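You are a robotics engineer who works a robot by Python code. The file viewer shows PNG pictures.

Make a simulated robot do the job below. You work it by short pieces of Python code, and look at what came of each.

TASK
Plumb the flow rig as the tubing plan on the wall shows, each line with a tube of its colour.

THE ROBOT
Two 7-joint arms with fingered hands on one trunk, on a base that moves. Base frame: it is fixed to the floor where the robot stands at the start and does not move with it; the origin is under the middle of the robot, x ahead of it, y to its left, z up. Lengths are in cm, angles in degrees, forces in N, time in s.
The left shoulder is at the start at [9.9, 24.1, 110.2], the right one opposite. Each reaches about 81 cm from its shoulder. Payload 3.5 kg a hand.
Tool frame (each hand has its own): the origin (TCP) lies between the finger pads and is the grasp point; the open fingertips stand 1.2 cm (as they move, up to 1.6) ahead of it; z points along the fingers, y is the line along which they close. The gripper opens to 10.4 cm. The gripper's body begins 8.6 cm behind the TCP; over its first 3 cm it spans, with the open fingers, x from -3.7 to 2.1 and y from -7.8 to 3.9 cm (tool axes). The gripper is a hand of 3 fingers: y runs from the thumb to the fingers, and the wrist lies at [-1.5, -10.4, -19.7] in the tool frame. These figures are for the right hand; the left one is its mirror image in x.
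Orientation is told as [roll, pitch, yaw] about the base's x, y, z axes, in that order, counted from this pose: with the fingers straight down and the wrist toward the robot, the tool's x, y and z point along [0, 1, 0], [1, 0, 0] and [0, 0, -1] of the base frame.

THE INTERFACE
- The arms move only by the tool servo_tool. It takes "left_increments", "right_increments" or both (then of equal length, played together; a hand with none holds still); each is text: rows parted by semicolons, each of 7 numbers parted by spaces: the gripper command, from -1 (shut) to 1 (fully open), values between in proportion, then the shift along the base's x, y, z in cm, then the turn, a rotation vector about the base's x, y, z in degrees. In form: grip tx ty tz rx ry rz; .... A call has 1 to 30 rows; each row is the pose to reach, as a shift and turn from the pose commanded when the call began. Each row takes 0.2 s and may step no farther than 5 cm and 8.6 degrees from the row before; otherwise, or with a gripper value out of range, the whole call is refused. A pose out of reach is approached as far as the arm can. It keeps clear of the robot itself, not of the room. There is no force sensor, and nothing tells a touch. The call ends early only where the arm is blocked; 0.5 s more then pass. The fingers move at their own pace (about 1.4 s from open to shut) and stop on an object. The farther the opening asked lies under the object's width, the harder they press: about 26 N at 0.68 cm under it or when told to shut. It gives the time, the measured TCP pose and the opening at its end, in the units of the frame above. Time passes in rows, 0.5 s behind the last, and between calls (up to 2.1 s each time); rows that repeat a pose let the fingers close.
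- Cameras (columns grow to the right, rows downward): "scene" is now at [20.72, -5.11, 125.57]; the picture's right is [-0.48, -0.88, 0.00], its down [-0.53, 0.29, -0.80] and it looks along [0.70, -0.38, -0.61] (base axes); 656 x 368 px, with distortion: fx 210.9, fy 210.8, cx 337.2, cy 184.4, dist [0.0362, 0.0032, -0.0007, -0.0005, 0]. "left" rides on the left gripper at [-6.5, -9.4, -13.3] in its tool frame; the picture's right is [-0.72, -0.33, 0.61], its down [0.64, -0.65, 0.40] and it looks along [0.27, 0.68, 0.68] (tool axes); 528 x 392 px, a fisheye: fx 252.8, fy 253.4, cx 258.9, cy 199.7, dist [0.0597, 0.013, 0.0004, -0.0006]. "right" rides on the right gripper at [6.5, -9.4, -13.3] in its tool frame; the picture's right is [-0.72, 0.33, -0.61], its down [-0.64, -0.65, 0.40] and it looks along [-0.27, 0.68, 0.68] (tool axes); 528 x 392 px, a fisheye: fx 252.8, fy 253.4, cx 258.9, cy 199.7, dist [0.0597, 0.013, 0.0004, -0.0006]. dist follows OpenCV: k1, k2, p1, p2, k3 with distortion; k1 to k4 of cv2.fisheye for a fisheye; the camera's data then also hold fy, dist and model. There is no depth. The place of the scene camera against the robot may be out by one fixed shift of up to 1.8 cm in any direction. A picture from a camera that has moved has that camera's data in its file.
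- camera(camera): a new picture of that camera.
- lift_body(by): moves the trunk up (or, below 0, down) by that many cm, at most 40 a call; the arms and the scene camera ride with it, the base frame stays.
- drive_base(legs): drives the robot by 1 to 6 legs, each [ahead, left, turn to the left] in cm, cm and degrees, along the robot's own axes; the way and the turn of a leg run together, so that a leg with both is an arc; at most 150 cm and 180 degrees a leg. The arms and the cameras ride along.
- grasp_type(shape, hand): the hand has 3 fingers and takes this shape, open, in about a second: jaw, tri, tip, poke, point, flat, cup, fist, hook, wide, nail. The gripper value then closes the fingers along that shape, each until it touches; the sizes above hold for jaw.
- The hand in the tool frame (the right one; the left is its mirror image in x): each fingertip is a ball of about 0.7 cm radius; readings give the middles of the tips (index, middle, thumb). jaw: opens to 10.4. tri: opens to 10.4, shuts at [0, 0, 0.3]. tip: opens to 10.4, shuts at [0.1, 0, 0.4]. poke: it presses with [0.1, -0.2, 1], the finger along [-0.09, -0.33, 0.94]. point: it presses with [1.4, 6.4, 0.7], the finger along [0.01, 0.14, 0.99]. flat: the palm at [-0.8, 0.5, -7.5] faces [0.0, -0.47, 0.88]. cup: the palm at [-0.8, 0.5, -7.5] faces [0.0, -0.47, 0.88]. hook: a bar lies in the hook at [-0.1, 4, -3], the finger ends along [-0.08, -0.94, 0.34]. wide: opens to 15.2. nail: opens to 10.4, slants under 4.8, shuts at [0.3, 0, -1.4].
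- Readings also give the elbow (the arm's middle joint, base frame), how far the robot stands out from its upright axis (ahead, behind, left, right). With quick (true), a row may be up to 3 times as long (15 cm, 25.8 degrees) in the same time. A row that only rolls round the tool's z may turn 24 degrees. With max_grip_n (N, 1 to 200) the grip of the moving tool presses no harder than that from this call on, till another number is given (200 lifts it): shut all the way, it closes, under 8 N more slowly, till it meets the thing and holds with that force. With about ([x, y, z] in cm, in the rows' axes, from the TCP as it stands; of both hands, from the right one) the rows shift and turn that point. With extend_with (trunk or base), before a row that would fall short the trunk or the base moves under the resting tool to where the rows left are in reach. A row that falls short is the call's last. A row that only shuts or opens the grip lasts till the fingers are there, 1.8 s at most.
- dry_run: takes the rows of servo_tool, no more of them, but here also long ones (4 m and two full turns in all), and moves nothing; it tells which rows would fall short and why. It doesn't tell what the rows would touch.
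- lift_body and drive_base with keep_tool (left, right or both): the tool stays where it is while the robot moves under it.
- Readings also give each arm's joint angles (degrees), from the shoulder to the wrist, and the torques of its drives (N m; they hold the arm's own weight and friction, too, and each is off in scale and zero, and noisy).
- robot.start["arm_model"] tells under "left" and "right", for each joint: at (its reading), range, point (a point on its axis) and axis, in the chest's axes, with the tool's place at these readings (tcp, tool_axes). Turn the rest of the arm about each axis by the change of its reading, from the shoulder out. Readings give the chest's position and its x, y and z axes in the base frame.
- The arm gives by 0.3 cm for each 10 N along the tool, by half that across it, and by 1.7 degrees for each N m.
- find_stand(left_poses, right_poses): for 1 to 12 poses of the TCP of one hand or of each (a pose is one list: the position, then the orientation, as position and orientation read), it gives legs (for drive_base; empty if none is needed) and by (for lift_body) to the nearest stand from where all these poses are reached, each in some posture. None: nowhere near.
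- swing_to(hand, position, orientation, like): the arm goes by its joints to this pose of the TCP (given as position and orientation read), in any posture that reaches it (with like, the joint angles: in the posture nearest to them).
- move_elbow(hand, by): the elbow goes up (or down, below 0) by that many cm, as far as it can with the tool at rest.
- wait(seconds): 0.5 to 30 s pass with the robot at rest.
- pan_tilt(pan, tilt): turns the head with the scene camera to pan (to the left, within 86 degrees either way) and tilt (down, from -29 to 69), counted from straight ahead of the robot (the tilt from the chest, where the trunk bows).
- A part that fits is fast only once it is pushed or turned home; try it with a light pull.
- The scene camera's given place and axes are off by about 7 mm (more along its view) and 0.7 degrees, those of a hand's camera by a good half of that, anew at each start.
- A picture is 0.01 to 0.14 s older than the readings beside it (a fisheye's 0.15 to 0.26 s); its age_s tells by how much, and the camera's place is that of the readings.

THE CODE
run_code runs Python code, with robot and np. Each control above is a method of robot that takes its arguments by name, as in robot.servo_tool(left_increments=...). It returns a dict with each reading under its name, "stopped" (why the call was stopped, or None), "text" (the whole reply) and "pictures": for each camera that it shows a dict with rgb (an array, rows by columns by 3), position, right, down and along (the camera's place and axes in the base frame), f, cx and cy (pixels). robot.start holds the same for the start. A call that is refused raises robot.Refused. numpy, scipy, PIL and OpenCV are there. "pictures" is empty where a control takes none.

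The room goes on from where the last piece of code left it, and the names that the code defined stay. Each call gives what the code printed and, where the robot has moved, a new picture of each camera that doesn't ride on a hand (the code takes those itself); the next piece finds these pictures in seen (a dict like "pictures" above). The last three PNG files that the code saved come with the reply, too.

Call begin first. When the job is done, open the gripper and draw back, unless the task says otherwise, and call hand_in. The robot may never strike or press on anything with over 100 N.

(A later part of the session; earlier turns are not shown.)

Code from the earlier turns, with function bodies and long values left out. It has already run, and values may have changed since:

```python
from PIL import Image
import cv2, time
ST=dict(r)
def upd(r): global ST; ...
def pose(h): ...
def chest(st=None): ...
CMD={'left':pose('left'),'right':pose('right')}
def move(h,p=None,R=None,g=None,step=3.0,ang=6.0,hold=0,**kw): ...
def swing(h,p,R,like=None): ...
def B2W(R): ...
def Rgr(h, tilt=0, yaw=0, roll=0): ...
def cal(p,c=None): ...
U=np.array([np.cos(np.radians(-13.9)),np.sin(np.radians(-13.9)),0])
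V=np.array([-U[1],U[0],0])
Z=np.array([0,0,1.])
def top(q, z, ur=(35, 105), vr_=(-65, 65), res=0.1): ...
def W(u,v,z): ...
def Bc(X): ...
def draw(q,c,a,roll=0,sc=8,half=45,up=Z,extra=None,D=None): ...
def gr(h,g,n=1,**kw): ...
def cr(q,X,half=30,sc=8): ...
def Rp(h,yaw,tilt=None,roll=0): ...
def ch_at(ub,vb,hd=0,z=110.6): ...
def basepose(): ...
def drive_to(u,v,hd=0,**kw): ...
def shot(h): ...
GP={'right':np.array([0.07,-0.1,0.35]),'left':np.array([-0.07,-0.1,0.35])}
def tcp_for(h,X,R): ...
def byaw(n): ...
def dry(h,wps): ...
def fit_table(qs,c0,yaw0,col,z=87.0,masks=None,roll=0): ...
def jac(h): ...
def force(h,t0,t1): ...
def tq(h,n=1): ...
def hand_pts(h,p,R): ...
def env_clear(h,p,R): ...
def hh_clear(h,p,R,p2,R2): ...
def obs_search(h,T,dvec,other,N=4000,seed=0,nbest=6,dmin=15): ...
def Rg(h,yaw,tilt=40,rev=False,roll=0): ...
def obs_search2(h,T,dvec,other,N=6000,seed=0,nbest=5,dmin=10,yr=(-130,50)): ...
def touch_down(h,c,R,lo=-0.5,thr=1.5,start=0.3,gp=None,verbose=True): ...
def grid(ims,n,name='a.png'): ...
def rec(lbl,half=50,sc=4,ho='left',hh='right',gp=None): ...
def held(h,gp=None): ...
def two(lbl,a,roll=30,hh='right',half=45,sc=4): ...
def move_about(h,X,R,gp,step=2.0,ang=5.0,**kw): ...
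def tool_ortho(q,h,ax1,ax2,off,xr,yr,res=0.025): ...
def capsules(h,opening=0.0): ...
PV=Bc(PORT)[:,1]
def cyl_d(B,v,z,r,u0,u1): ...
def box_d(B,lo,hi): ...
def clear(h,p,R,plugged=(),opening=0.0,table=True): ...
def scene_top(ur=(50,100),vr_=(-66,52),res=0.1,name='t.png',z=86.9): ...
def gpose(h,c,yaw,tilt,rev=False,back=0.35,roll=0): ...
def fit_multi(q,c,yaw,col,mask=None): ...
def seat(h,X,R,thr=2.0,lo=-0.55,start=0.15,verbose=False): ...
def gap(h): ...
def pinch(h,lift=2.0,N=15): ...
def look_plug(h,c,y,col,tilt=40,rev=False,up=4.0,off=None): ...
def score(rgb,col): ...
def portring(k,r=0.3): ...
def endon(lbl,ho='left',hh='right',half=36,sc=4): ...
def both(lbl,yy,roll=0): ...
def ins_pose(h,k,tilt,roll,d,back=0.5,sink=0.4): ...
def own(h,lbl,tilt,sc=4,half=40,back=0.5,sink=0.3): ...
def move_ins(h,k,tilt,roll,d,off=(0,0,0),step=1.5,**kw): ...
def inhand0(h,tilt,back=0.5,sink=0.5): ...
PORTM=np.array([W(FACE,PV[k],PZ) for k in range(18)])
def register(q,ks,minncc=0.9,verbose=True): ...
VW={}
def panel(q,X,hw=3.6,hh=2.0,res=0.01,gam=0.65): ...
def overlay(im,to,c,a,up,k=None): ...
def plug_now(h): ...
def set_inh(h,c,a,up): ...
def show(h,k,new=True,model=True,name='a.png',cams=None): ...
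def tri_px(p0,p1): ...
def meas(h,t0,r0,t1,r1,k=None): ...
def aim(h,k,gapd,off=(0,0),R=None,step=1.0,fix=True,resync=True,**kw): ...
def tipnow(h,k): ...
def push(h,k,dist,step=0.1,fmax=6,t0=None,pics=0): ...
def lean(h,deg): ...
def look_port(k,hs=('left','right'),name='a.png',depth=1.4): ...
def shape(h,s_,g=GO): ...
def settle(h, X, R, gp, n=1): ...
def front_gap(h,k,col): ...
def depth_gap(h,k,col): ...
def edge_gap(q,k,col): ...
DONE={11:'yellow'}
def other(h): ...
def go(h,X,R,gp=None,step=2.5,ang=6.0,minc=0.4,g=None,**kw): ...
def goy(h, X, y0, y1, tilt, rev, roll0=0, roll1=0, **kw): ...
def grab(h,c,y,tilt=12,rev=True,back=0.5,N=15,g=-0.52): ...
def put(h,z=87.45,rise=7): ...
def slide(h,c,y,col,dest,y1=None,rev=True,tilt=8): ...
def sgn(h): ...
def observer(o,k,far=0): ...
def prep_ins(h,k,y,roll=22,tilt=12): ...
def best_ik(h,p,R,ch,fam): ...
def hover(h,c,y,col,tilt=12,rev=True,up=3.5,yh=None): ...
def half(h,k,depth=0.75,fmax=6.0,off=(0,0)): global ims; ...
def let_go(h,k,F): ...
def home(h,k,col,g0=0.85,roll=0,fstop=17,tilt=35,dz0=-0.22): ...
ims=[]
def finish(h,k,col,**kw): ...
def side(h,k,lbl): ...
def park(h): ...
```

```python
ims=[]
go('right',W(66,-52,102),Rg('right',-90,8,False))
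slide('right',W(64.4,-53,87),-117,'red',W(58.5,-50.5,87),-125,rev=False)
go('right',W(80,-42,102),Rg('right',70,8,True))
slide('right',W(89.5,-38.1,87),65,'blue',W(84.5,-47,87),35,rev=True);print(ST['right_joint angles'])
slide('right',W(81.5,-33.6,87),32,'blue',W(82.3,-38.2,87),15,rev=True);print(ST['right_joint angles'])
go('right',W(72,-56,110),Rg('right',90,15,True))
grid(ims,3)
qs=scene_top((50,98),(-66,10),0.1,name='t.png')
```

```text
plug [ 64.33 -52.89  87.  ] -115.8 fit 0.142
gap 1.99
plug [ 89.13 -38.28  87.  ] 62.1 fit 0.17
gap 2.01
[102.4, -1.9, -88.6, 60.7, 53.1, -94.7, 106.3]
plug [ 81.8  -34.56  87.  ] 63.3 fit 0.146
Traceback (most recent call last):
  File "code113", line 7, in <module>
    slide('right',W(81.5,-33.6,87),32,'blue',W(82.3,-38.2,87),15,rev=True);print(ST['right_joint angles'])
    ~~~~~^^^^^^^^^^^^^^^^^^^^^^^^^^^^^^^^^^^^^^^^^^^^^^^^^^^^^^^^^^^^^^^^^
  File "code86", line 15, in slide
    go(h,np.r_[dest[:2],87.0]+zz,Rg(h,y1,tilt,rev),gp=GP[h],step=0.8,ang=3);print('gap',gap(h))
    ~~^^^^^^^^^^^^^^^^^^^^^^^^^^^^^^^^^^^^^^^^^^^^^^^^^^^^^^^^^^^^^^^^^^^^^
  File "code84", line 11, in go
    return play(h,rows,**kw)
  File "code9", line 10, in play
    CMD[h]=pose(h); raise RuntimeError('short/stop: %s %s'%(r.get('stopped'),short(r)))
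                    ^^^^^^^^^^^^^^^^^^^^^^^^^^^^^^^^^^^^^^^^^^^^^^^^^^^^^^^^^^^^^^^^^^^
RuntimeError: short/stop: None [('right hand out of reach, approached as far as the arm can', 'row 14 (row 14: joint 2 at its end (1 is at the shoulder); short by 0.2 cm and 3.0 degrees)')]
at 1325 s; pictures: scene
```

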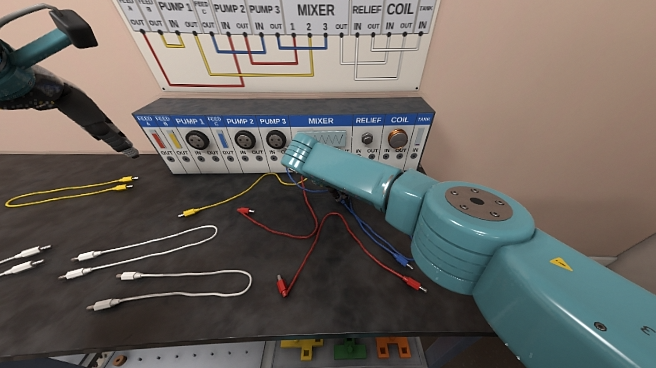

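```python
import inspect
gr('right',-0.5,1,max_grip_n=200)
robot.wait(seconds=0.6)
print(CMD)
```

```text
cam (c)
save (p, name, crop=None, scale=2)
Rc (p)
Kc (p)
ray (p, uv)
proj (p, X)
tri (obs)
onz (p, uv, z)
f (x, y)
o2R (o)
R2o (R)
rv (v)
vr (R)
upd (r)
pose (h)
chest (st=None)
fk (h, q, ch=None, pts=False)
rows_to (p0, Ra, wps, g0, step=3.0, ang=6.0)
fmt (rows, p0, Ra)
play (h, rows, **kw)
err (h)
move (h, p=None, R=None, g=None, step=3.0, ang=6.0, hold=0, **kw)
sync ()
least_squares (fun, x0, jac='2-point', bounds=(-inf, inf), method='trf', ftol=1e-08, xtol=1e-08, gtol=1e-08, x_scale=None, loss='linear', f_scale=1.0, diff_step=None, tr_solver=None, tr_options=None, jac_sparsity=None, max_nfev=None, verbose=0, args=(), kwargs=None, callback=None, workers=None)
ik (h, p, R, q0, ch=None, w=0.0)
iks (h, p, R, ch=None, n=16, w=0.1)
short (r)
swing (h, p, R, like=None)
shot (h)
B2W (R)
Rgr (h, tilt=0, yaw=0, roll=0)
ortho (p, O, ex, ey, xr, yr, res)
mk_tmpl (res=0.05, r=0.88, blur=0.2, half=1.25)
find_port (p, X, ex, ey, srch=1.6, res=0.05)
cal (p, c=None)
ba (OBS, PTS, ALL)
f5 (x, y)
frame (a, roll=0, up=array([0., 0., 1.]))
ring (c, s_, u, r, n)
plug_parts (c, a, roll=0, D=None, up=array([0., 0., 1.]))
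sdf (uv, px)
score (rgb, col)
prep (q, c, a, col, roll=0, mask=None, pad=4, up=array([0., 0., 1.]))
render (q, px, c, a, roll=0, D=None, shift=(0, 0), up=array([0., 0., 1.]))
dirv (yaw, pitch=0)
top (q, z, ur=(35, 105), vr_=(-65, 65), res=0.1)
W (u, v, z)
Bc (X)
fit2d (q, c, a, col, mask)
collect ()
draw (q, c, a, roll=0, sc=8, half=45, up=array([0., 0., 1.]), extra=None, D=None)
fun (y)
gr (h, g, n=1, **kw)
cr (q, X, half=30, sc=8)
Rp (h, yaw, tilt=None, roll=0)
ch_at (ub, vb, hd=0, z=110.6)
basepose ()
drive_to (u, v, hd=0, **kw)
tcp_for (h, X, R)
byaw (n)
dry (h, wps)
fit_table (qs, c0, yaw0, col, z=87.0, masks=None, roll=0)
jac (h)
tq (h, n=1)
force (h, t0, t1)
hand_pts (h, p, R)
env_clear (h, p, R)
hh_clear (h, p, R, p2, R2)
obs_search (h, T, dvec, other, N=4000, seed=0, nbest=6, dmin=15)
Rg (h, yaw, tilt=40, rev=False, roll=0)
obs_search2 (h, T, dvec, other, N=6000, seed=0, nbest=5, dmin=10, yr=(-130, 50))
touch_down (h, c, R, lo=-0.5, thr=1.5, start=0.3, gp=None, verbose=True)
rec (lbl, half=50, sc=4, ho='left', hh='right', gp=None)
grid (ims, n, name='a.png')
held (h, gp=None)
two (lbl, a, roll=30, hh='right', half=45, sc=4)
move_about (h, X, R, gp, step=2.0, ang=5.0, **kw)
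tool_ortho (q, h, ax1, ax2, off, xr, yr, res=0.025)
capsules (h, opening=0.0)
cyl_d (B, v, z, r, u0, u1)
box_d (B, lo, hi)
clear (h, p, R, plugged=(), opening=0.0, table=True)
scene_top (ur=(50, 100), vr_=(-66, 52), res=0.1, name='t.png', z=86.9)
gpose (h, c, yaw, tilt, rev=False, back=0.35, roll=0)
fit_multi (q, c, yaw, col, mask=None)
seat (h, X, R, thr=2.0, lo=-0.55, start=0.15, verbose=False)
gap (h)
pinch (h, lift=2.0, N=15)
look_plug (h, c, y, col, tilt=40, rev=False, up=4.0, off=None)
own (h, lbl, tilt, sc=4, half=40, back=0.5, sink=0.3)
portring (k, r=0.3)
endon (lbl, ho='left', hh='right', half=36, sc=4)
both (lbl, yy, roll=0)
ins_pose (h, k, tilt, roll, d, back=0.5, sink=0.4)
move_ins (h, k, tilt, roll, d, off=(0, 0, 0), step=1.5, **kw)
inhand0 (h, tilt, back=0.5, sink=0.5)
register (q, ks, minncc=0.9, verbose=True)
panel (q, X, hw=3.6, hh=2.0, res=0.01, gam=0.65)
overlay (im, to, c, a, up, k=None)
plug_now (h)
set_inh (h, c, a, up)
show (h, k, new=True, model=True, name='a.png', cams=None)
tri_px (p0, p1)
meas (h, t0, r0, t1, r1, k=None)
aim (h, k, gapd, off=(0, 0), R=None, step=1.0, fix=True, resync=True, **kw)
tipnow (h, k)
side (h, k, lbl)
push (h, k, dist, step=0.1, fmax=6, t0=None, pics=0)
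lean (h, deg)
look_port (k, hs=('left', 'right'), name='a.png', depth=1.4)
shape (h, s_, g=-0.48)
settle (h, X, R, gp, n=1)
front_gap (h, k, col)
depth_gap (h, k, col)
edge_gap (q, k, col)
other (h)
go (h, X, R, gp=None, step=2.5, ang=6.0, minc=0.4, g=None, **kw)
goy (h, X, y0, y1, tilt, rev, roll0=0, roll1=0, **kw)
hover (h, c, y, col, tilt=12, rev=True, up=3.5, yh=None)
grab (h, c, y, tilt=12, rev=True, back=0.5, N=15, g=-0.52)
put (h, z=87.45, rise=7)
sgn (h)
observer (o, k, far=0)
prep_ins (h, k, y, roll=22, tilt=12)
best_ik (h, p, R, ch, fam)
half (h, k, depth=0.75, fmax=6.0, off=(0, 0))
let_go (h, k, F)
home (h, k, col, g0=0.85, roll=0, fstop=17, tilt=35, dz0=-0.22)
finish (h, k, col, **kw)
park (h)
{'left': (array([ 69.59, -18.51, 110.  ]), array([[-0.5 ,  0.86,  0.13],
       [ 0.83,  0.52, -0.22],
       [-0.26, -0.  , -0.97]])), 'right': (array([ 70.91, -56.  ,  87.52]), array([[ 0.97,  0.22,  0.14],
       [ 0.22, -0.98,  0.03],
       [ 0.15,  0.  , -0.99]]))}
at 1328 s; pictures: scene
```

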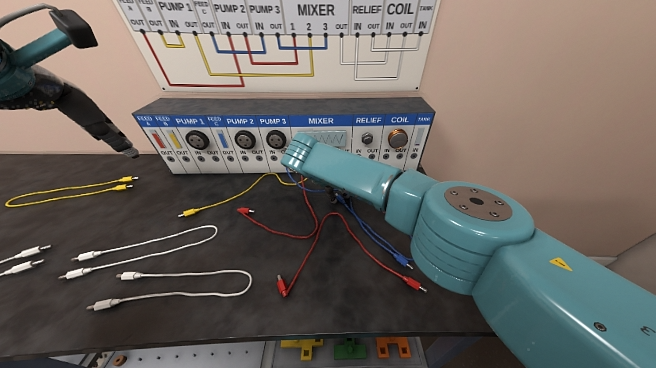

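```python
p,R=pose('right')
move('right',p+Z*9,R)
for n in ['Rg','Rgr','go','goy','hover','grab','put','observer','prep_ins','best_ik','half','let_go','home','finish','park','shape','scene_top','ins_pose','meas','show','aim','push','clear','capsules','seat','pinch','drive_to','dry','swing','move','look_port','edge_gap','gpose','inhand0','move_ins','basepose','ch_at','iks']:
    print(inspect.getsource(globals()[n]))
```

```text
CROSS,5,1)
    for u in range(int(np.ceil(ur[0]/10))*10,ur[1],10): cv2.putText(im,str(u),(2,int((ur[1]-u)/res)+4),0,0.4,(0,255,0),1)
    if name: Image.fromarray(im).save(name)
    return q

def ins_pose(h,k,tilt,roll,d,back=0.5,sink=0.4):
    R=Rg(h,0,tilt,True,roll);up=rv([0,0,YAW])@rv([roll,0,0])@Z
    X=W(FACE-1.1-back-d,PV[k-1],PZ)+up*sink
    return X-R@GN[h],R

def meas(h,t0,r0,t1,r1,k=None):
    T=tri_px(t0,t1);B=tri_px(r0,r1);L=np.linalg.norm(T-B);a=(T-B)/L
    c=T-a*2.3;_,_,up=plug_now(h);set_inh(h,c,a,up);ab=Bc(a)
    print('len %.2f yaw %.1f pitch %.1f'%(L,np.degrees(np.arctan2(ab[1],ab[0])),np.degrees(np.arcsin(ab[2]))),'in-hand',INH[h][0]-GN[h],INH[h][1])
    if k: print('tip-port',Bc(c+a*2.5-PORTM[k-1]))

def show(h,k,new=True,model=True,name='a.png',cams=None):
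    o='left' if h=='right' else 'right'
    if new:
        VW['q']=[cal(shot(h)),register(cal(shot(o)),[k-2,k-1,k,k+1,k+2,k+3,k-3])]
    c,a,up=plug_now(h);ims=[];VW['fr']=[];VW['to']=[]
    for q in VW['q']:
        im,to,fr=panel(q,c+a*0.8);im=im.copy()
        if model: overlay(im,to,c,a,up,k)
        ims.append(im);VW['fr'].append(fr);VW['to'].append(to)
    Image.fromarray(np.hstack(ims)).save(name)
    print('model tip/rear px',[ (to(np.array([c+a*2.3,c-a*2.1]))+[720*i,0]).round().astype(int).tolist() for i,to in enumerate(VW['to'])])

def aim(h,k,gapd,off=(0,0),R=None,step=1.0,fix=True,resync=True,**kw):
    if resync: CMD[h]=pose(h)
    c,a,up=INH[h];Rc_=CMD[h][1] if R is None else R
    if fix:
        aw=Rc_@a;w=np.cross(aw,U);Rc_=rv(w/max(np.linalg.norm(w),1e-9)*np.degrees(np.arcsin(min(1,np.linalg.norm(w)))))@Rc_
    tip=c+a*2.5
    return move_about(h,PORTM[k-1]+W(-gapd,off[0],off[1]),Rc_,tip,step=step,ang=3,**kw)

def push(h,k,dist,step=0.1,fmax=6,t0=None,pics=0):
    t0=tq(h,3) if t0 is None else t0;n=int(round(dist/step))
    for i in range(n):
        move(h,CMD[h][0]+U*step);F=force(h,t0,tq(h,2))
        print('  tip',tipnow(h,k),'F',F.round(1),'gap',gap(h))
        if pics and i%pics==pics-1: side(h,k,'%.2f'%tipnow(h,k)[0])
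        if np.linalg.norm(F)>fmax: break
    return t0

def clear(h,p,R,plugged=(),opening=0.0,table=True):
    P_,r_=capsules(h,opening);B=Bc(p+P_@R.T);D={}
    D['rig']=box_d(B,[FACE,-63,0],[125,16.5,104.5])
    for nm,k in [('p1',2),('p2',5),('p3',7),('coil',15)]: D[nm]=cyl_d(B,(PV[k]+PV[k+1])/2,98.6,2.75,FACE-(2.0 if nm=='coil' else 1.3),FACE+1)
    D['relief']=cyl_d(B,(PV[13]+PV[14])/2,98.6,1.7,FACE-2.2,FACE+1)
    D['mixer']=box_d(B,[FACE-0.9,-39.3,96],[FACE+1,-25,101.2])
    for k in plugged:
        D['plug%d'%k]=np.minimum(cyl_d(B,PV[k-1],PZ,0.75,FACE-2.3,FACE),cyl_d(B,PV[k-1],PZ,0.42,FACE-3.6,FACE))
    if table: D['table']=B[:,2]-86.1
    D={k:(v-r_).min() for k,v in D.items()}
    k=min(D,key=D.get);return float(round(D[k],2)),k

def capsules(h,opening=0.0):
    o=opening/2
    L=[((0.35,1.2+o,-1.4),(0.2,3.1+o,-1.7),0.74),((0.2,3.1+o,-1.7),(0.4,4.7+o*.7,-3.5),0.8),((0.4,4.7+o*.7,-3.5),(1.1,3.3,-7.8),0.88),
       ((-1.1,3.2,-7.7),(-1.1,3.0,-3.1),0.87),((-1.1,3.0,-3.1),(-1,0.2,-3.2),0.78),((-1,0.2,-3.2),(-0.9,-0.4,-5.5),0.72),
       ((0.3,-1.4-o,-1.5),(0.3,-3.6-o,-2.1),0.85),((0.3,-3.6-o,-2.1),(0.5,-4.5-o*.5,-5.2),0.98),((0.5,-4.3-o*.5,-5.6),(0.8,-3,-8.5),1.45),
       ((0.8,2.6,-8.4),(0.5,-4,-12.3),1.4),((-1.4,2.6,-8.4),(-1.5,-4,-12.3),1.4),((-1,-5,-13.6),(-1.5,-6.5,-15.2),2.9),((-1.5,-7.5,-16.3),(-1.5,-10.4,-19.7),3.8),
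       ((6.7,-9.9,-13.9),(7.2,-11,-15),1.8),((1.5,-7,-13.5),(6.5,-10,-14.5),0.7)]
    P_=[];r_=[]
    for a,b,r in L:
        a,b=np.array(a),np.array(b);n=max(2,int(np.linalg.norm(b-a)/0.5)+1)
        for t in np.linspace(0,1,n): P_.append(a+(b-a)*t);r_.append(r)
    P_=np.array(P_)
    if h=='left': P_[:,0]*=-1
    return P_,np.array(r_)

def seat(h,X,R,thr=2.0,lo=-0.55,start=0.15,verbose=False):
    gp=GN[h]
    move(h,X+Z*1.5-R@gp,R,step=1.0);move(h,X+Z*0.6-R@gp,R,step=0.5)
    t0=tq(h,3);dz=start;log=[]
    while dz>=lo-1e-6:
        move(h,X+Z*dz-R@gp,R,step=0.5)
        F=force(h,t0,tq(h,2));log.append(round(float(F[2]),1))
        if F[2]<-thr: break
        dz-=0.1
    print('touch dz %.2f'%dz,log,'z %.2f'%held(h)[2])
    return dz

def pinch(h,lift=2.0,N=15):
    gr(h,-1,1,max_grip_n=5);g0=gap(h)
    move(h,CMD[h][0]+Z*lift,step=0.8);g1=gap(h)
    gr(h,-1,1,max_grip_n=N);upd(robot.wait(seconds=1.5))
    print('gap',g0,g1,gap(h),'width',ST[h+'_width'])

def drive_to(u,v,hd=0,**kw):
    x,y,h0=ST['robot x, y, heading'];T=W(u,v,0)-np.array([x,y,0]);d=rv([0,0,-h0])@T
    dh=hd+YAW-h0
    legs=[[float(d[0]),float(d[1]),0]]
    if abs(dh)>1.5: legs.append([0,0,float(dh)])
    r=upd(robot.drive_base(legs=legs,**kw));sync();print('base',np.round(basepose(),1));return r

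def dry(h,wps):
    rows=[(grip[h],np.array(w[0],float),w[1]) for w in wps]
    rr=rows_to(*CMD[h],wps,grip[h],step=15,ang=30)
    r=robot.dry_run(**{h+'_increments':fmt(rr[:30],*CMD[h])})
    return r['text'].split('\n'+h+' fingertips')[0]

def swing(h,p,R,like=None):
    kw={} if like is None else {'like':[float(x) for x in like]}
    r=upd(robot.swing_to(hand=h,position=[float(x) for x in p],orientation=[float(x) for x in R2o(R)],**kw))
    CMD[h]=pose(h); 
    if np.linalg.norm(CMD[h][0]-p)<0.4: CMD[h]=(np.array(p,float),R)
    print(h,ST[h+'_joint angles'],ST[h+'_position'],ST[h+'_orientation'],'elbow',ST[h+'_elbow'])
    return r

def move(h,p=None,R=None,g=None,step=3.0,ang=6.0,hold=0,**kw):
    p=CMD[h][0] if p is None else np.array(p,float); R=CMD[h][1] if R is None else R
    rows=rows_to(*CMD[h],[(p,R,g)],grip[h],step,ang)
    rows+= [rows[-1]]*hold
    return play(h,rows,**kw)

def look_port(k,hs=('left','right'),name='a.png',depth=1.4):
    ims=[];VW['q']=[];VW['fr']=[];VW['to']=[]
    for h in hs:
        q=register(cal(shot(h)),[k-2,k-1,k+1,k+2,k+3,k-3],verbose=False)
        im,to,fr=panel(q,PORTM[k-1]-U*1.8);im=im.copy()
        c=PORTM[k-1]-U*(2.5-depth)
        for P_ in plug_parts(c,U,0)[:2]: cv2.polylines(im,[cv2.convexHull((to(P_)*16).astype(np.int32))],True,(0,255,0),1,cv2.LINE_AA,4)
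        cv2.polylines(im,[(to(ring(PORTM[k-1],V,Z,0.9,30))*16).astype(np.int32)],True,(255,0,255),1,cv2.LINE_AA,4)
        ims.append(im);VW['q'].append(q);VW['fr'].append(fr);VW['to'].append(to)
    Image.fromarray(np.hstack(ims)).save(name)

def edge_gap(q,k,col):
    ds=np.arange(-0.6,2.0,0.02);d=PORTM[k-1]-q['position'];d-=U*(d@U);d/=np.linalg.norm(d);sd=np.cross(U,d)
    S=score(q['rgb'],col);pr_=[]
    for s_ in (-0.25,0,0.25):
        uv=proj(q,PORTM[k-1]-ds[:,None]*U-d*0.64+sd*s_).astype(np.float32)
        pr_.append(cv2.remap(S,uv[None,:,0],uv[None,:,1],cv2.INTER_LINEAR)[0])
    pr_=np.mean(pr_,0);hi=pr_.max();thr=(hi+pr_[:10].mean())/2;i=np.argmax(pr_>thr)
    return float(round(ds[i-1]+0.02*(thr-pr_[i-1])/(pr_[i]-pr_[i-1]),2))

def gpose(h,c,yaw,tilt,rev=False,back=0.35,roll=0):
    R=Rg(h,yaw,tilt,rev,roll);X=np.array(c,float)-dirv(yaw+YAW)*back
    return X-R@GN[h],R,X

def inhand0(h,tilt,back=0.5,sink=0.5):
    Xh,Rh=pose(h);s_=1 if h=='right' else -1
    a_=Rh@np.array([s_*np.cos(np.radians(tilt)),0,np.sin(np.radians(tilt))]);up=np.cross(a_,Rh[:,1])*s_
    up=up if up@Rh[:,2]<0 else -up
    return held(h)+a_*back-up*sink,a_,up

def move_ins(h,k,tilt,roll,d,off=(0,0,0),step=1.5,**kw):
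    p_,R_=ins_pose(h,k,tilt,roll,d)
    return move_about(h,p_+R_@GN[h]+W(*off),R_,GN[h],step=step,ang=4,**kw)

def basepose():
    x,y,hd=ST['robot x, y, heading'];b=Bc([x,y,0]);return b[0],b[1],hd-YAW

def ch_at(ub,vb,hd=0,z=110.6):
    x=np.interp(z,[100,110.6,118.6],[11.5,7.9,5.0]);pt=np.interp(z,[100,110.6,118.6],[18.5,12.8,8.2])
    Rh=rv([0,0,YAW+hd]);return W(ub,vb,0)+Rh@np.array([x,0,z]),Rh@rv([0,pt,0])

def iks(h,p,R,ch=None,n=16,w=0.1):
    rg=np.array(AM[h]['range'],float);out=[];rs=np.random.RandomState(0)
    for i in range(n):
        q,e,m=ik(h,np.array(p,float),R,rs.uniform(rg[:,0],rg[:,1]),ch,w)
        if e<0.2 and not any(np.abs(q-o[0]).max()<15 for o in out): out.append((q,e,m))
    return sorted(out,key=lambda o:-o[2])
at 1329 s; pictures: scene
```

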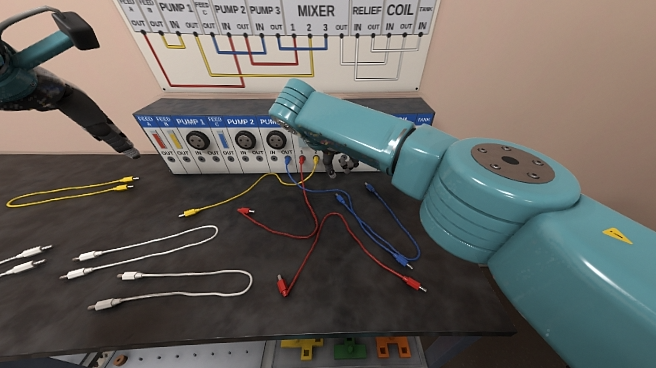

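```python
go('right',W(72,-58,110),Rg('right',60,15,True),gp=np.zeros(3))
print(ST['right_joint angles'],ST['right_elbow'],Bc(ST['right_elbow']))
upd(robot.pan_tilt(pan=0,tilt=40))
q=scene_top((48,100),(-70,10),0.07)
```

```text
[115.2, 41.1, -77.2, 110.8, 70.9, -92.2, 90.7] [24.09, -88.93, 120.05] [ 44.75 -80.54 120.05]
at 1332 s; pictures: scene, t.png
```

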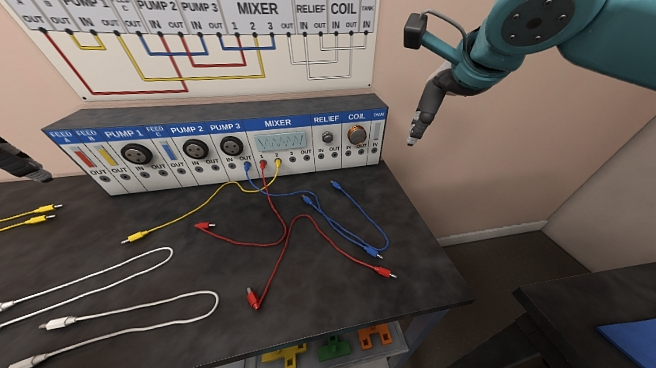

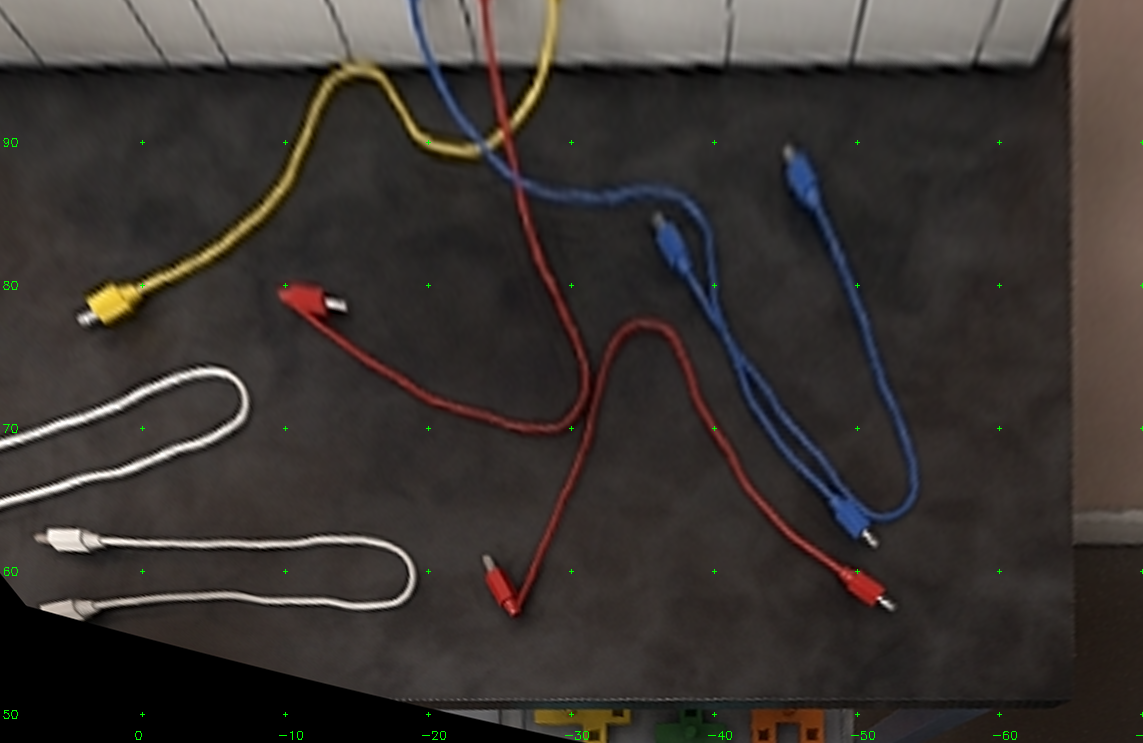

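```python
print(basepose(),chest()[0])
c=W(63.7,-49.7,87)
for h in ('right','left'):
  for (ub,vb,hd) in [(21,-33,-11),(21,-33,-25),(21,-31,12),(15,-33,-11),(21,-20,0),(21,-20,-15)]:
    ch=ch_at(ub,vb,hd,112)
    p_,R_,X=gpose(h,c,-140,12,True,0.5)
    pi,Ri=ins_pose(h,12,12,22*sgn(h),0)
    print(h,(ub,vb,hd),'pickA',best_ik(h,p_,R_,ch,'A'),'pickB',best_ik(h,p_,R_,ch,'B'),'insA',best_ik(h,pi,Ri,ch,'A'),'insB',best_ik(h,pi,Ri,ch,'B'))
```

```text
(np.float64(20.878502097757348), np.float64(-33.24801723642994), -11.299999999999999) [ 18.99 -40.29 113.58]
right (21, -33, -11) pickA None pickB (28, [101.0, 18.0, -103.0, 73.0, -49.0, 87.0, 93.0]) insA None insB None
right (21, -33, -25) pickA None pickB (13, [98.0, -10.0, -101.0, 41.0, -52.0, 100.0, 81.0]) insA None insB None
right (21, -31, 12) pickA None pickB (32, [97.0, 62.0, -96.0, 104.0, -56.0, 83.0, 102.0]) insA (23, [103.0, 5.0, -91.0, 30.0, 73.0, -92.0, 133.0]) insB (26, [106.0, 5.0, -101.0, 31.0, -97.0, 89.0, -46.0])
right (15, -33, -11) pickA None pickB (17, [99.0, 5.0, -102.0, 43.0, -49.0, 98.0, 81.0]) insA None insB None
right (21, -20, 0) pickA None pickB (23, [102.0, 53.0, -103.0, 87.0, -54.0, 92.0, 84.0]) insA None insB None
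right (21, -20, -15) pickA None pickB (18, [103.0, 23.0, -107.0, 64.0, -49.0, 97.0, 76.0]) insA None insB None
left (21, -33, -11) pickA (35, [89.0, 18.0, -90.0, 109.0, 52.0, -60.0, 62.0]) pickB (35, [100.0, 17.0, -102.0, 109.0, -125.0, 51.0, -110.0]) insA None insB None
left (21, -33, -25) pickA (20, [88.0, 38.0, -89.0, 124.0, 47.0, -64.0, 72.0]) pickB (20, [96.0, 38.0, -98.0, 124.0, -133.0, 59.0, -103.0]) insA (21, [107.0, 28.0, -99.0, 57.0, 81.0, -94.0, 150.0]) insB (25, [111.0, 27.0, -107.0, 57.0, -94.0, 90.0, -30.0])
left (21, -31, 12) pickA (7, [88.0, -16.0, -89.0, 76.0, 64.0, -54.0, 38.0]) pickB (6, [96.0, -17.0, -98.0, 76.0, -108.0, 46.0, -138.0]) insA None insB None
left (15, -33, -11) pickA (41, [89.0, 18.0, -87.0, 96.0, 60.0, -56.0, 48.0]) pickB (41, [99.0, 18.0, -99.0, 96.0, -115.0, 46.0, -125.0]) insA None insB None
left (21, -20, 0) pickA (0, [89.0, -23.0, -89.0, 62.0, 62.0, -53.0, 44.0]) pickB (0, [91.0, -23.0, -92.0, 62.0, -116.0, 51.0, -135.0]) insA None insB None
left (21, -20, -15) pickA (22, [90.0, -1.0, -90.0, 84.0, 53.0, -59.0, 61.0]) pickB (22, [98.0, -1.0, -99.0, 84.0, -121.0, 51.0, -113.0]) insA None insB None
at 1332 s; pictures: none, as the robot has not moved
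```

```python
for k in (12,15,18):
  for (ub,dv,hd) in [(21,3,12),(21,0,12),(21,6,15),(22,3,16),(21,10,12),(21,15,5),(23,25,0),(23,25,5),(25,25,12)]:
    ch=ch_at(ub,max(PV[k-1]+dv,-35),hd,112)
    o='left';s_=-1
    RO=Rgr(o,62,59*s_,-35*s_);T=W(82.5,PV[k-1]-s_*5.5,94.8)
    T2=T+V*9+Z*1.8-U*1.2
    pi,Ri=ins_pose('right',k,12,22,0)
    Rt=Rg('right',0,35,True,0);ph=PORTM[k-1]-U*1.5-Rt@GP['right']
    f_=lambda x:x and x[0]
    print(k,(ub,round(max(PV[k-1]+dv,-35)),hd),'obs A/B',f_(best_ik(o,T,RO,ch,'A')),f_(best_ik(o,T,RO,ch,'B')),'obs2 A',f_(best_ik(o,T2,RO,ch,'A')),'insB',f_(best_ik('right',pi,Ri,ch,'B')),'homeB',f_(best_ik('right',ph,Rt,ch,'B')))
```

```text
12 (21, -31, 12) obs A/B None 35 obs2 A None insB 26 homeB 21
12 (21, -34, 12) obs A/B None 38 obs2 A None insB 11 homeB 19
12 (21, -28, 15) obs A/B None 25 obs2 A None insB 26 homeB 21
12 (22, -31, 16) obs A/B None 29 obs2 A None insB 26 homeB 19
12 (21, -24, 12) obs A/B None 24 obs2 A None insB 27 homeB 22
12 (21, -19, 5) obs A/B None 29 obs2 A None insB 28 homeB 26
12 (23, -9, 0) obs A/B None 22 obs2 A None insB 31 homeB 29
12 (23, -9, 5) obs A/B None 12 obs2 A None insB 30 homeB 27
12 (25, -9, 12) obs A/B None 2 obs2 A None insB 28 homeB 21
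15 (21, -35, 12) obs A/B None 20 obs2 A None insB 28 homeB 23
15 (21, -35, 12) obs A/B None 20 obs2 A None insB 28 homeB 23
15 (21, -35, 15) obs A/B None 14 obs2 A None insB 27 homeB 22
15 (22, -35, 16) obs A/B None 14 obs2 A None insB 27 homeB 20
15 (21, -35, 12) obs A/B None 20 obs2 A None insB 28 homeB 23
15 (21, -33, 5) obs A/B None 29 obs2 A None insB 28 homeB 26
15 (23, -23, 0) obs A/B None 22 obs2 A None insB 31 homeB 29
15 (23, -23, 5) obs A/B None 12 obs2 A None insB 30 homeB 27
15 (25, -23, 12) obs A/B None 2 obs2 A None insB 28 homeB 21
18 (21, -35, 12) obs A/B None None obs2 A None insB 30 homeB 26
18 (21, -35, 12) obs A/B None None obs2 A None insB 30 homeB 26
18 (21, -35, 15) obs A/B None None obs2 A None insB 29 homeB 24
18 (22, -35, 16) obs A/B None None obs2 A None insB 28 homeB 22
18 (21, -35, 12) obs A/B None None obs2 A None insB 30 homeB 26
18 (21, -35, 5) obs A/B None 7 obs2 A None insB 31 homeB 29
18 (23, -35, 0) obs A/B None 21 obs2 A None insB 31 homeB 29
18 (23, -35, 5) obs A/B None 11 obs2 A None insB 30 homeB 27
18 (25, -35, 12) obs A/B None 1 obs2 A None insB 28 homeB 21
at 1332 s; pictures: none, as the robot has not moved
```

```python
drive_to(21,-22,5)
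ch=chest()
print(Bc(CMD['left'][0]),Bc(CMD['right'][0]))
o='left';RO=Rgr(o,62,-59,35);T=W(82.5,PV[11]+5.5,94.8)
print(best_ik(o,T,RO,ch,'A'),best_ik(o,T,RO,ch,'B'),ST['left_joint angles'])
for yy in (-140,-100,-60,0):
    p_,R_,X=gpose('right',W(66,-48,104),yy,12,True,0.5)
    print(yy,best_ik('right',p_,R_,ch,'B'))
p_,R_,X=gpose('right',W(63.7,-49.7,87),-140,12,True,0.5);print(best_ik('right',p_,R_,ch,'B'))
print(ST['right_joint angles'])
```

```text
base [ 21.6 -21.6   4.6]
[ 61.47  22.77 109.91] [ 77.15 -31.66 109.96]
None (34, [91.0, 11.0, -81.0, 72.0, -77.0, 50.0, 39.0]) [151.8, 83.5, -108.6, 128.6, -105.7, 103.9, -82.3]
-140 (11, [122.0, 53.0, -106.0, 86.0, -40.0, 104.0, 95.0])
-100 (2, [131.0, 41.0, -119.0, 88.0, -43.0, 113.0, 62.0])
-60 (3, [139.0, 36.0, -126.0, 101.0, -54.0, 112.0, 31.0])
0 (7, [145.0, 46.0, -121.0, 130.0, -84.0, 108.0, -10.0])
(25, [97.0, 59.0, -101.0, 92.0, -56.0, 90.0, 87.0])
[115.2, 41.0, -77.2, 110.7, 70.9, -92.3, 90.7]
at 1335 s; pictures: scene
```

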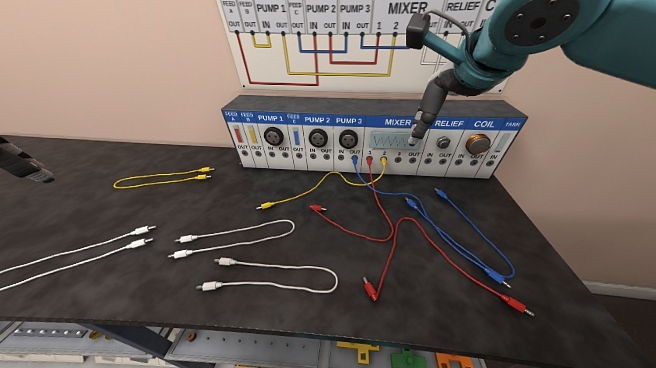

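```python
h='right'
go(h,W(67,-48,113),Rg(h,60,15,True),gp=np.zeros(3))
p_,R_,X=gpose(h,W(66,-48,108),-140,20,True,0.5)
s=best_ik(h,p_,R_,chest(),'B');print(s)
swing(h,p_,R_,like=s[1])
ims=[]
c,y,e=hover(h,W(63.7,-49.7,87),-140,'blue');grid(ims,1)
print(ST['right_joint angles'])
```

```text
(3, [129.0, 47.0, -111.0, 79.0, -34.0, 112.0, 99.0])
right [129.6, 47.0, -110.9, 79.1, -33.7, 112.6, 99.8] [52.78, -62.2, 106.54] [20.1, 0.0, 116.0] elbow [37.49, -74.83, 121.99]
plug [ 63.73 -49.86  87.  ] -135.5 fit 0.257
[114.5, 55.5, -115.7, 91.8, -46.4, 88.4, 86.8]
at 1347 s; pictures: scene, a.png
```

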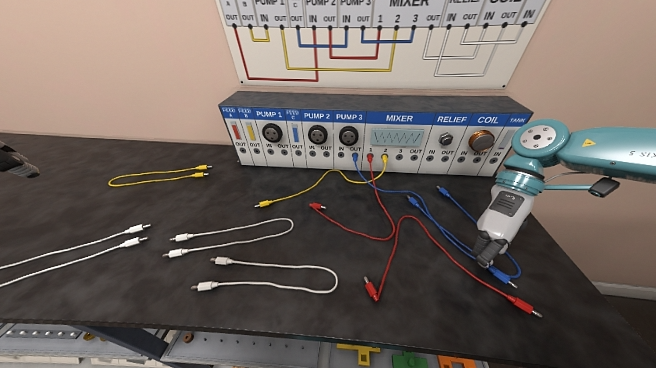

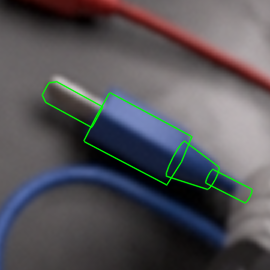

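```python
q=cal(shot('right'))
a=cr(q,c,half=90,sc=4)
im=top(q,87.0,(58,72),(-58,-42),0.02)
print(a.shape,im.shape)
Image.fromarray(a).save('a.png');Image.fromarray(im).save('b.png')
```

```text
(720, 720, 3) (700, 800, 3)
at 1347 s; pictures: a.png, b.png
```

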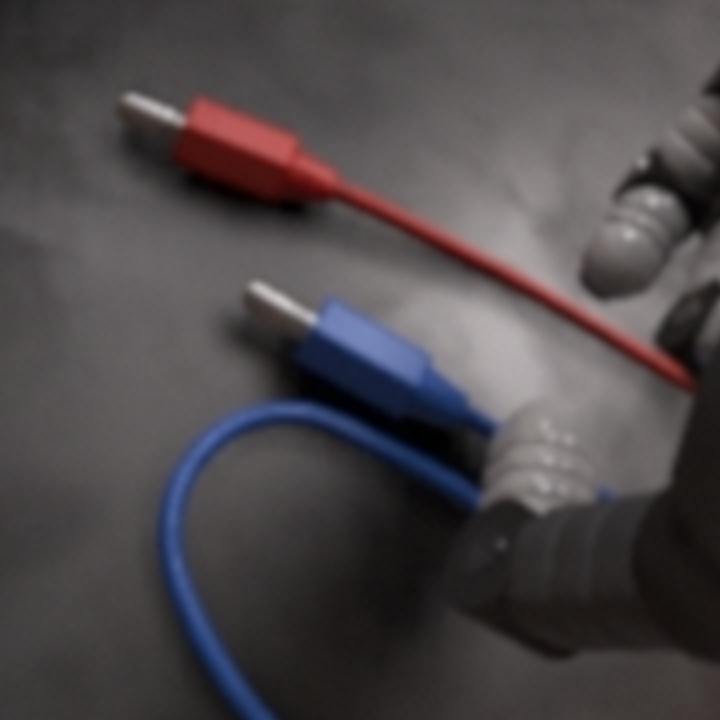

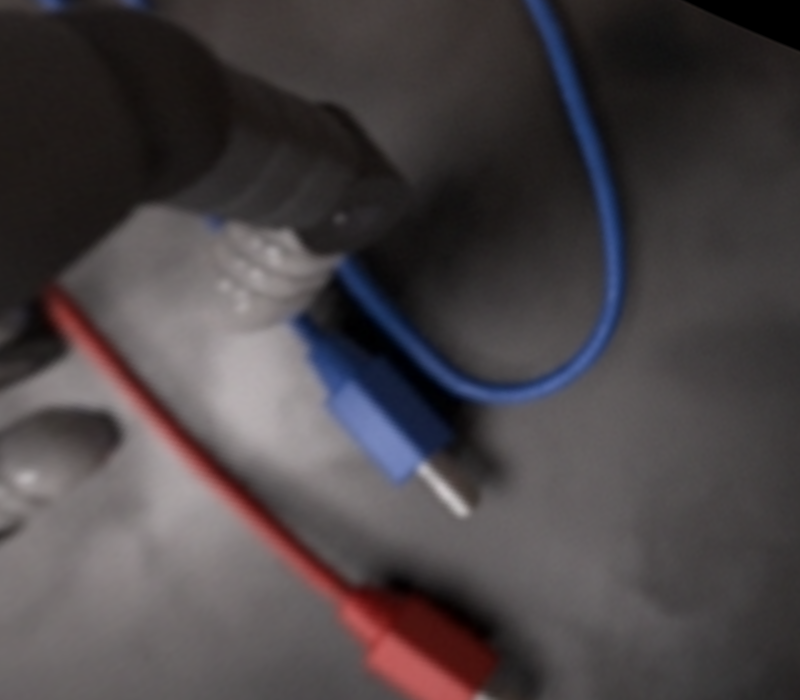

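```python
def sweep(h,pts,yaw,tilt=8,rev=True,z=86.93,yaw1=None):
    if ST[h+'_shape']!='tip':
        X=CMD[h][0]+CMD[h][1]@GP[h]
        if X[2]<95: go(h,np.r_[X[:2],96],CMD[h][1],gp=GP[h],minc=None)
        shape(h,'tip',-0.98)
    R_=Rg(h,yaw,tilt,rev);A=W(*pts[0],0)
    go(h,A+Z*95,R_,gp=GP[h],g=-0.98,max_grip_n=200);go(h,A+Z*(z+1.5),R_,gp=GP[h])
    e=A+Z*(z+1.5)-(pose(h)[0]+pose(h)[1]@GP[h]);zz=z+e[2]*0.7
    go(h,A+Z*zz,R_,gp=GP[h],step=0.7)
    for p in pts[1:]: go(h,W(*p,zz),R_,gp=GP[h],step=1.0)
    print('z',(pose(h)[0]+pose(h)[1]@GP[h])[2])
    d=W(*pts[-2],0)-W(*pts[-1],0);d/=np.linalg.norm(d)
    go(h,W(*pts[-1],zz+0.4)+d*0.5,R_,gp=GP[h],step=1.0)
    go(h,W(*pts[-1],96)+d*0.5,R_,gp=GP[h])
sweep('right',[(67.3,-51.8),(68,-60.5)],-140)
q=scene_top((48,100),(-70,-10),0.07)
```

```text
z 87.1129428060892
at 1362 s; pictures: scene, t.png
```

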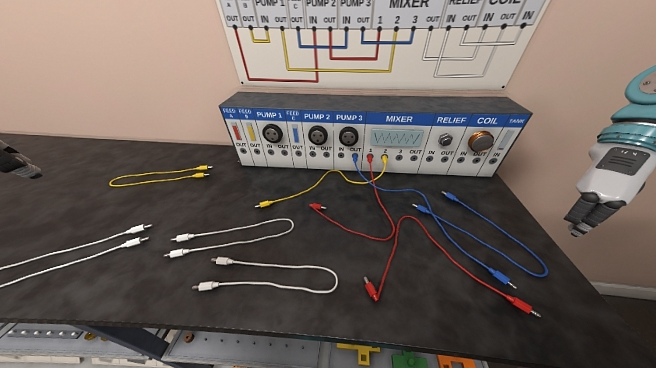

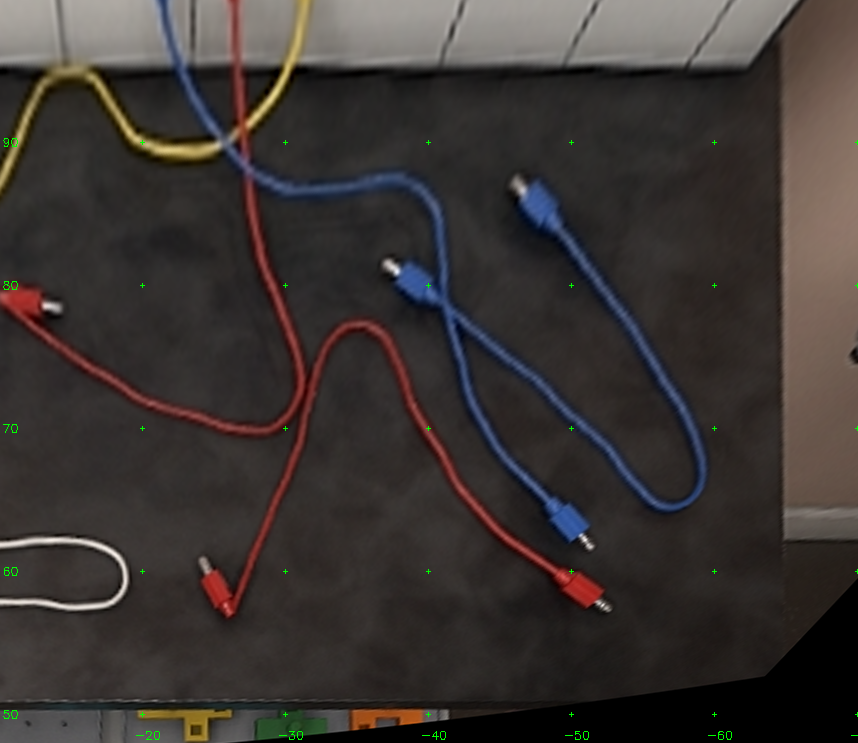

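```python
h='right';ims=[]
p_,R_,X=gpose(h,W(55,-41,87),-150,8,True,0.5);print(best_ik(h,p_,R_,chest(),'B'))
slide(h,W(58.8,-50.6,87),-128,'red',W(55.5,-41.5,87),-150)
c,y,e=hover(h,W(63.7,-49.8,87),-138,'blue');grid(ims,2)
```

```text
(21, [90.0, 67.0, -92.0, 123.0, -63.0, 71.0, 116.0])
plug [ 58.8  -50.66  87.  ] -123.1 fit 0.126
gap 1.96
plug [ 63.58 -49.7   87.  ] -136.4 fit 0.131
at 1381 s; pictures: scene, a.png
```

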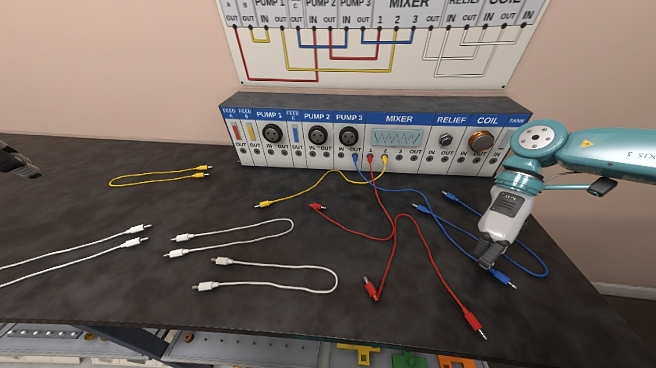

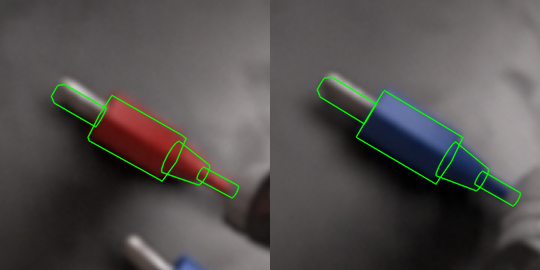

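```python
h='right';ims=[]
grab(h,c,y);grid(ims,1,'b.png')
ch=chest()
for (u,v,yy) in [(63,-40,-120),(63,-30,-100),(72,-30,-60),(80,-32,-30),(86,-34,0)]:
    p_,R_,X=gpose(h,W(u,v,93),yy,12,True,0.5);print((u,v,yy),best_ik(h,p_,R_,ch,'B'))
```

```text
touch dz -0.35 [-0.2, -0.3, -0.2, -0.0, -0.3, -0.4, -1.7] z 86.77
gap 2.44 2.39
(63, -40, -120) (22, [111.0, 43.0, -106.0, 97.0, -48.0, 93.0, 89.0])
(63, -30, -100) (21, [113.0, 20.0, -109.0, 88.0, -44.0, 94.0, 80.0])
(72, -30, -60) (7, [116.0, 2.0, -120.0, 65.0, -54.0, 108.0, 33.0])
(80, -32, -30) (7, [115.0, 0.0, -122.0, 58.0, -74.0, 108.0, -2.0])
(86, -34, 0) (17, [115.0, 8.0, -118.0, 66.0, -95.0, 98.0, -28.0])
at 1397 s; pictures: scene, b.png
```

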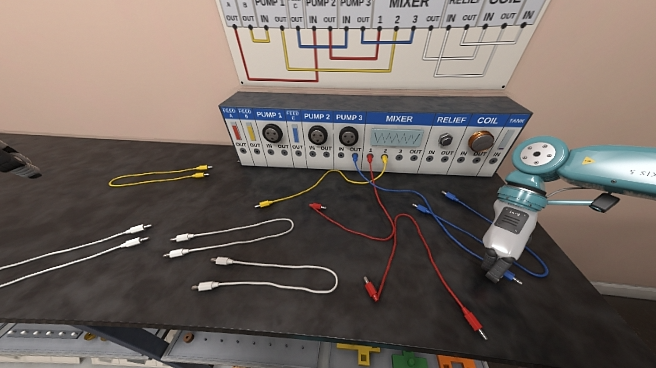

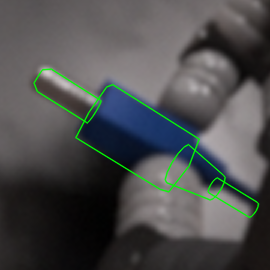

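```python
h='right'
go(h,W(63,-48,92.5),CMD[h][1],step=1.5)
go(h,W(61,-28,92.5),Rg(h,-105,12,True,8),step=2,ang=4)
go(h,W(72,-31,92.5),Rg(h,-55,12,True,18),step=2,ang=4)
print(gap(h),ST['right_joint angles'])
prep_ins(h,12,-55)
```

```text
2.45 [114.9, 17.5, -108.0, 90.2, -72.3, 97.9, 44.3]
gap 2.46 [110.6, 17.0, -108.1, 59.5, -92.3, 85.6, -37.4]
reg [12, 13] [-0.11 -0.03 -0.12 -0.03 -0.03  0.05] res 0.07
model tip/rear px [[[510, 200], [80, 200]], [[944, 200], [1361, 201]]]
at 1417 s; pictures: scene, a.png
```

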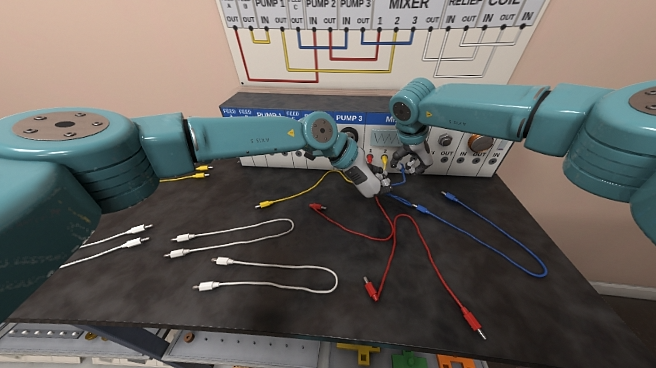

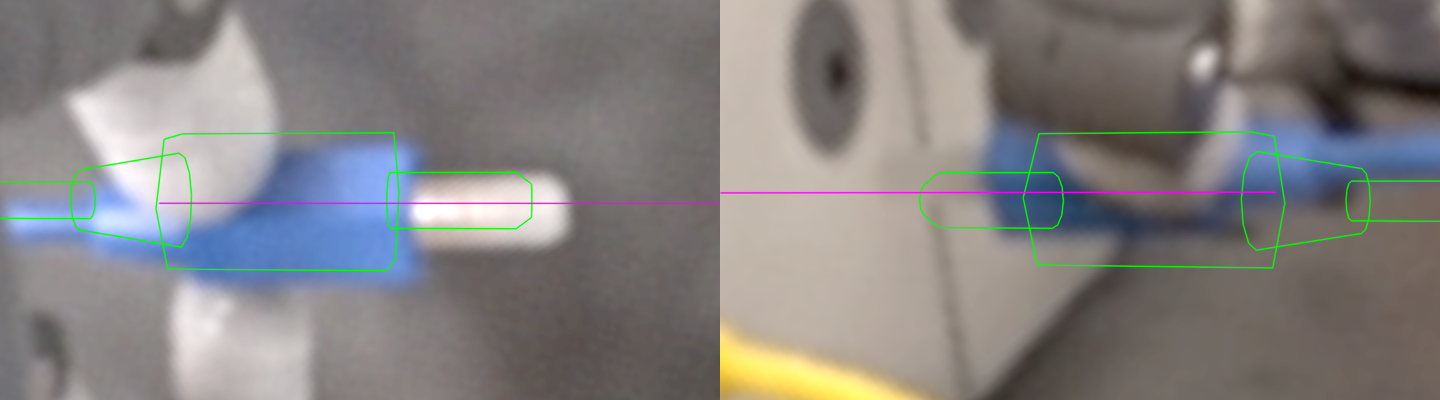

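```python
a=np.array(Image.open('a.png')).astype(float)
b=a[:,720:];g=b.mean(2);roi=g[120:260,120:270];lo,hi=np.percentile(roi,1),np.percentile(roi,99.5);print(lo,hi)
g2=np.clip((g-(lo+hi)/2)/(hi-lo+10)*255+128,0,255).astype(np.uint8)
rb=b[...,0]-b[...,2];r2=np.clip((rb-np.median(rb[120:260,120:270]))*12+128,0,255).astype(np.uint8)
Image.fromarray(np.hstack([g2,r2])).save('b.png')
q=VW['q'][1];Image.fromarray(cr(q,plug_now('right')[0],half=70,sc=5)).save('c.png')
```

```text
102.66666666666667 184.33333333333334
at 1417 s; pictures: b.png, c.png
```

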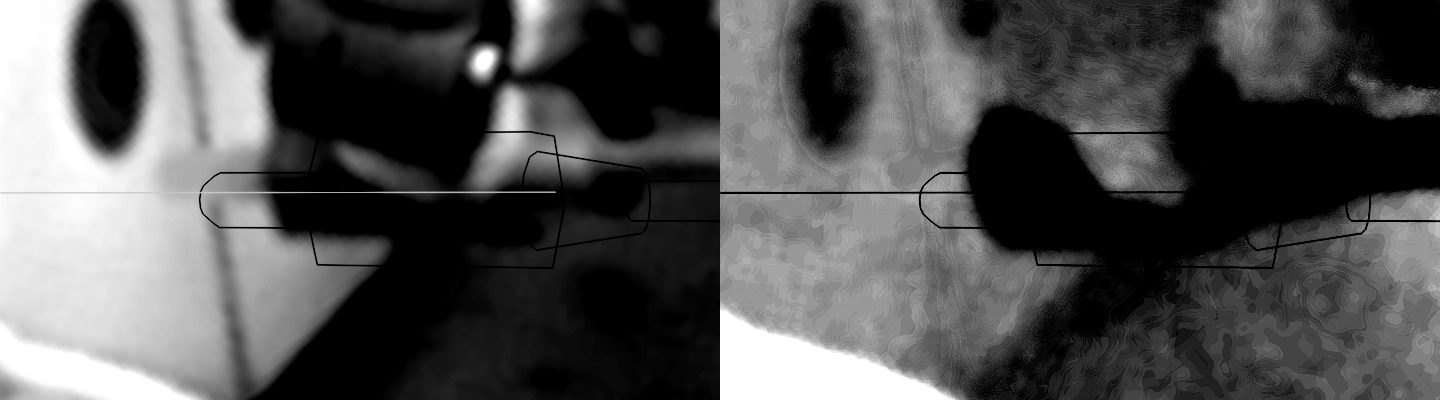

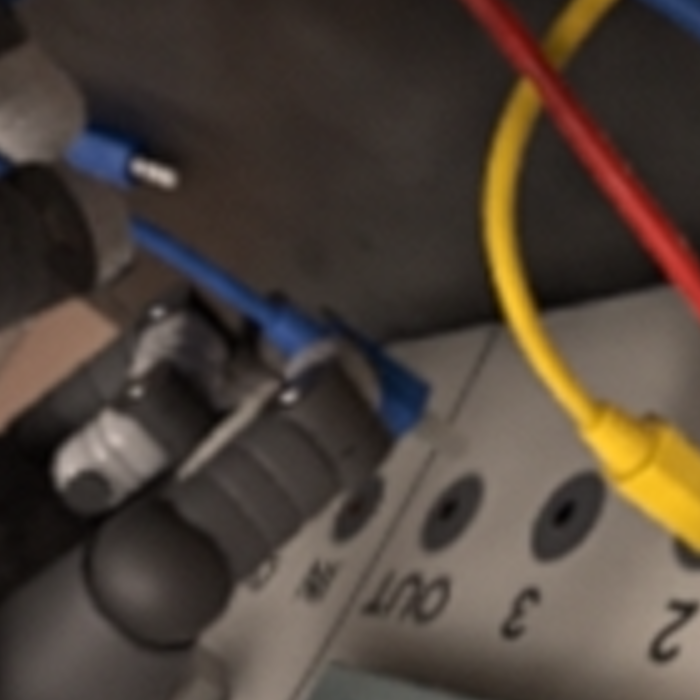

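```python
h='right';k=12
meas(h,(548,210),(112,222),(903,174),(1335,152),k)
aim(h,k,1.6);upd(robot.wait(seconds=0.5));show(h,k);print(clear(h,*CMD[h],DONE,0.2),ST['right_joint angles'])
p_,R_=CMD[h];print('at depth',clear(h,p_+U*2.35,R_,DONE,0.2),clear(h,p_+U*2.2,R_,DONE,1.0))
```

```text
len 4.47 yaw 2.2 pitch -1.3 in-hand [ 0.9  -0.04  0.25] [ 0.97 -0.03  0.24]
tip-port [-2.85  0.01  0.2 ]
reg [12] [-0.15 -0.02 -0.09 -0.02 -0.02  0.05] res 0.03
model tip/rear px [[[511, 199], [77, 201]], [[948, 201], [1355, 198]]]
(1.45, 'plug11') [109.5, 14.3, -108.4, 54.3, -92.9, 85.0, -37.5]
at depth (0.68, 'plug11') (0.68, 'plug11')
at 1419 s; pictures: scene, a.png
```

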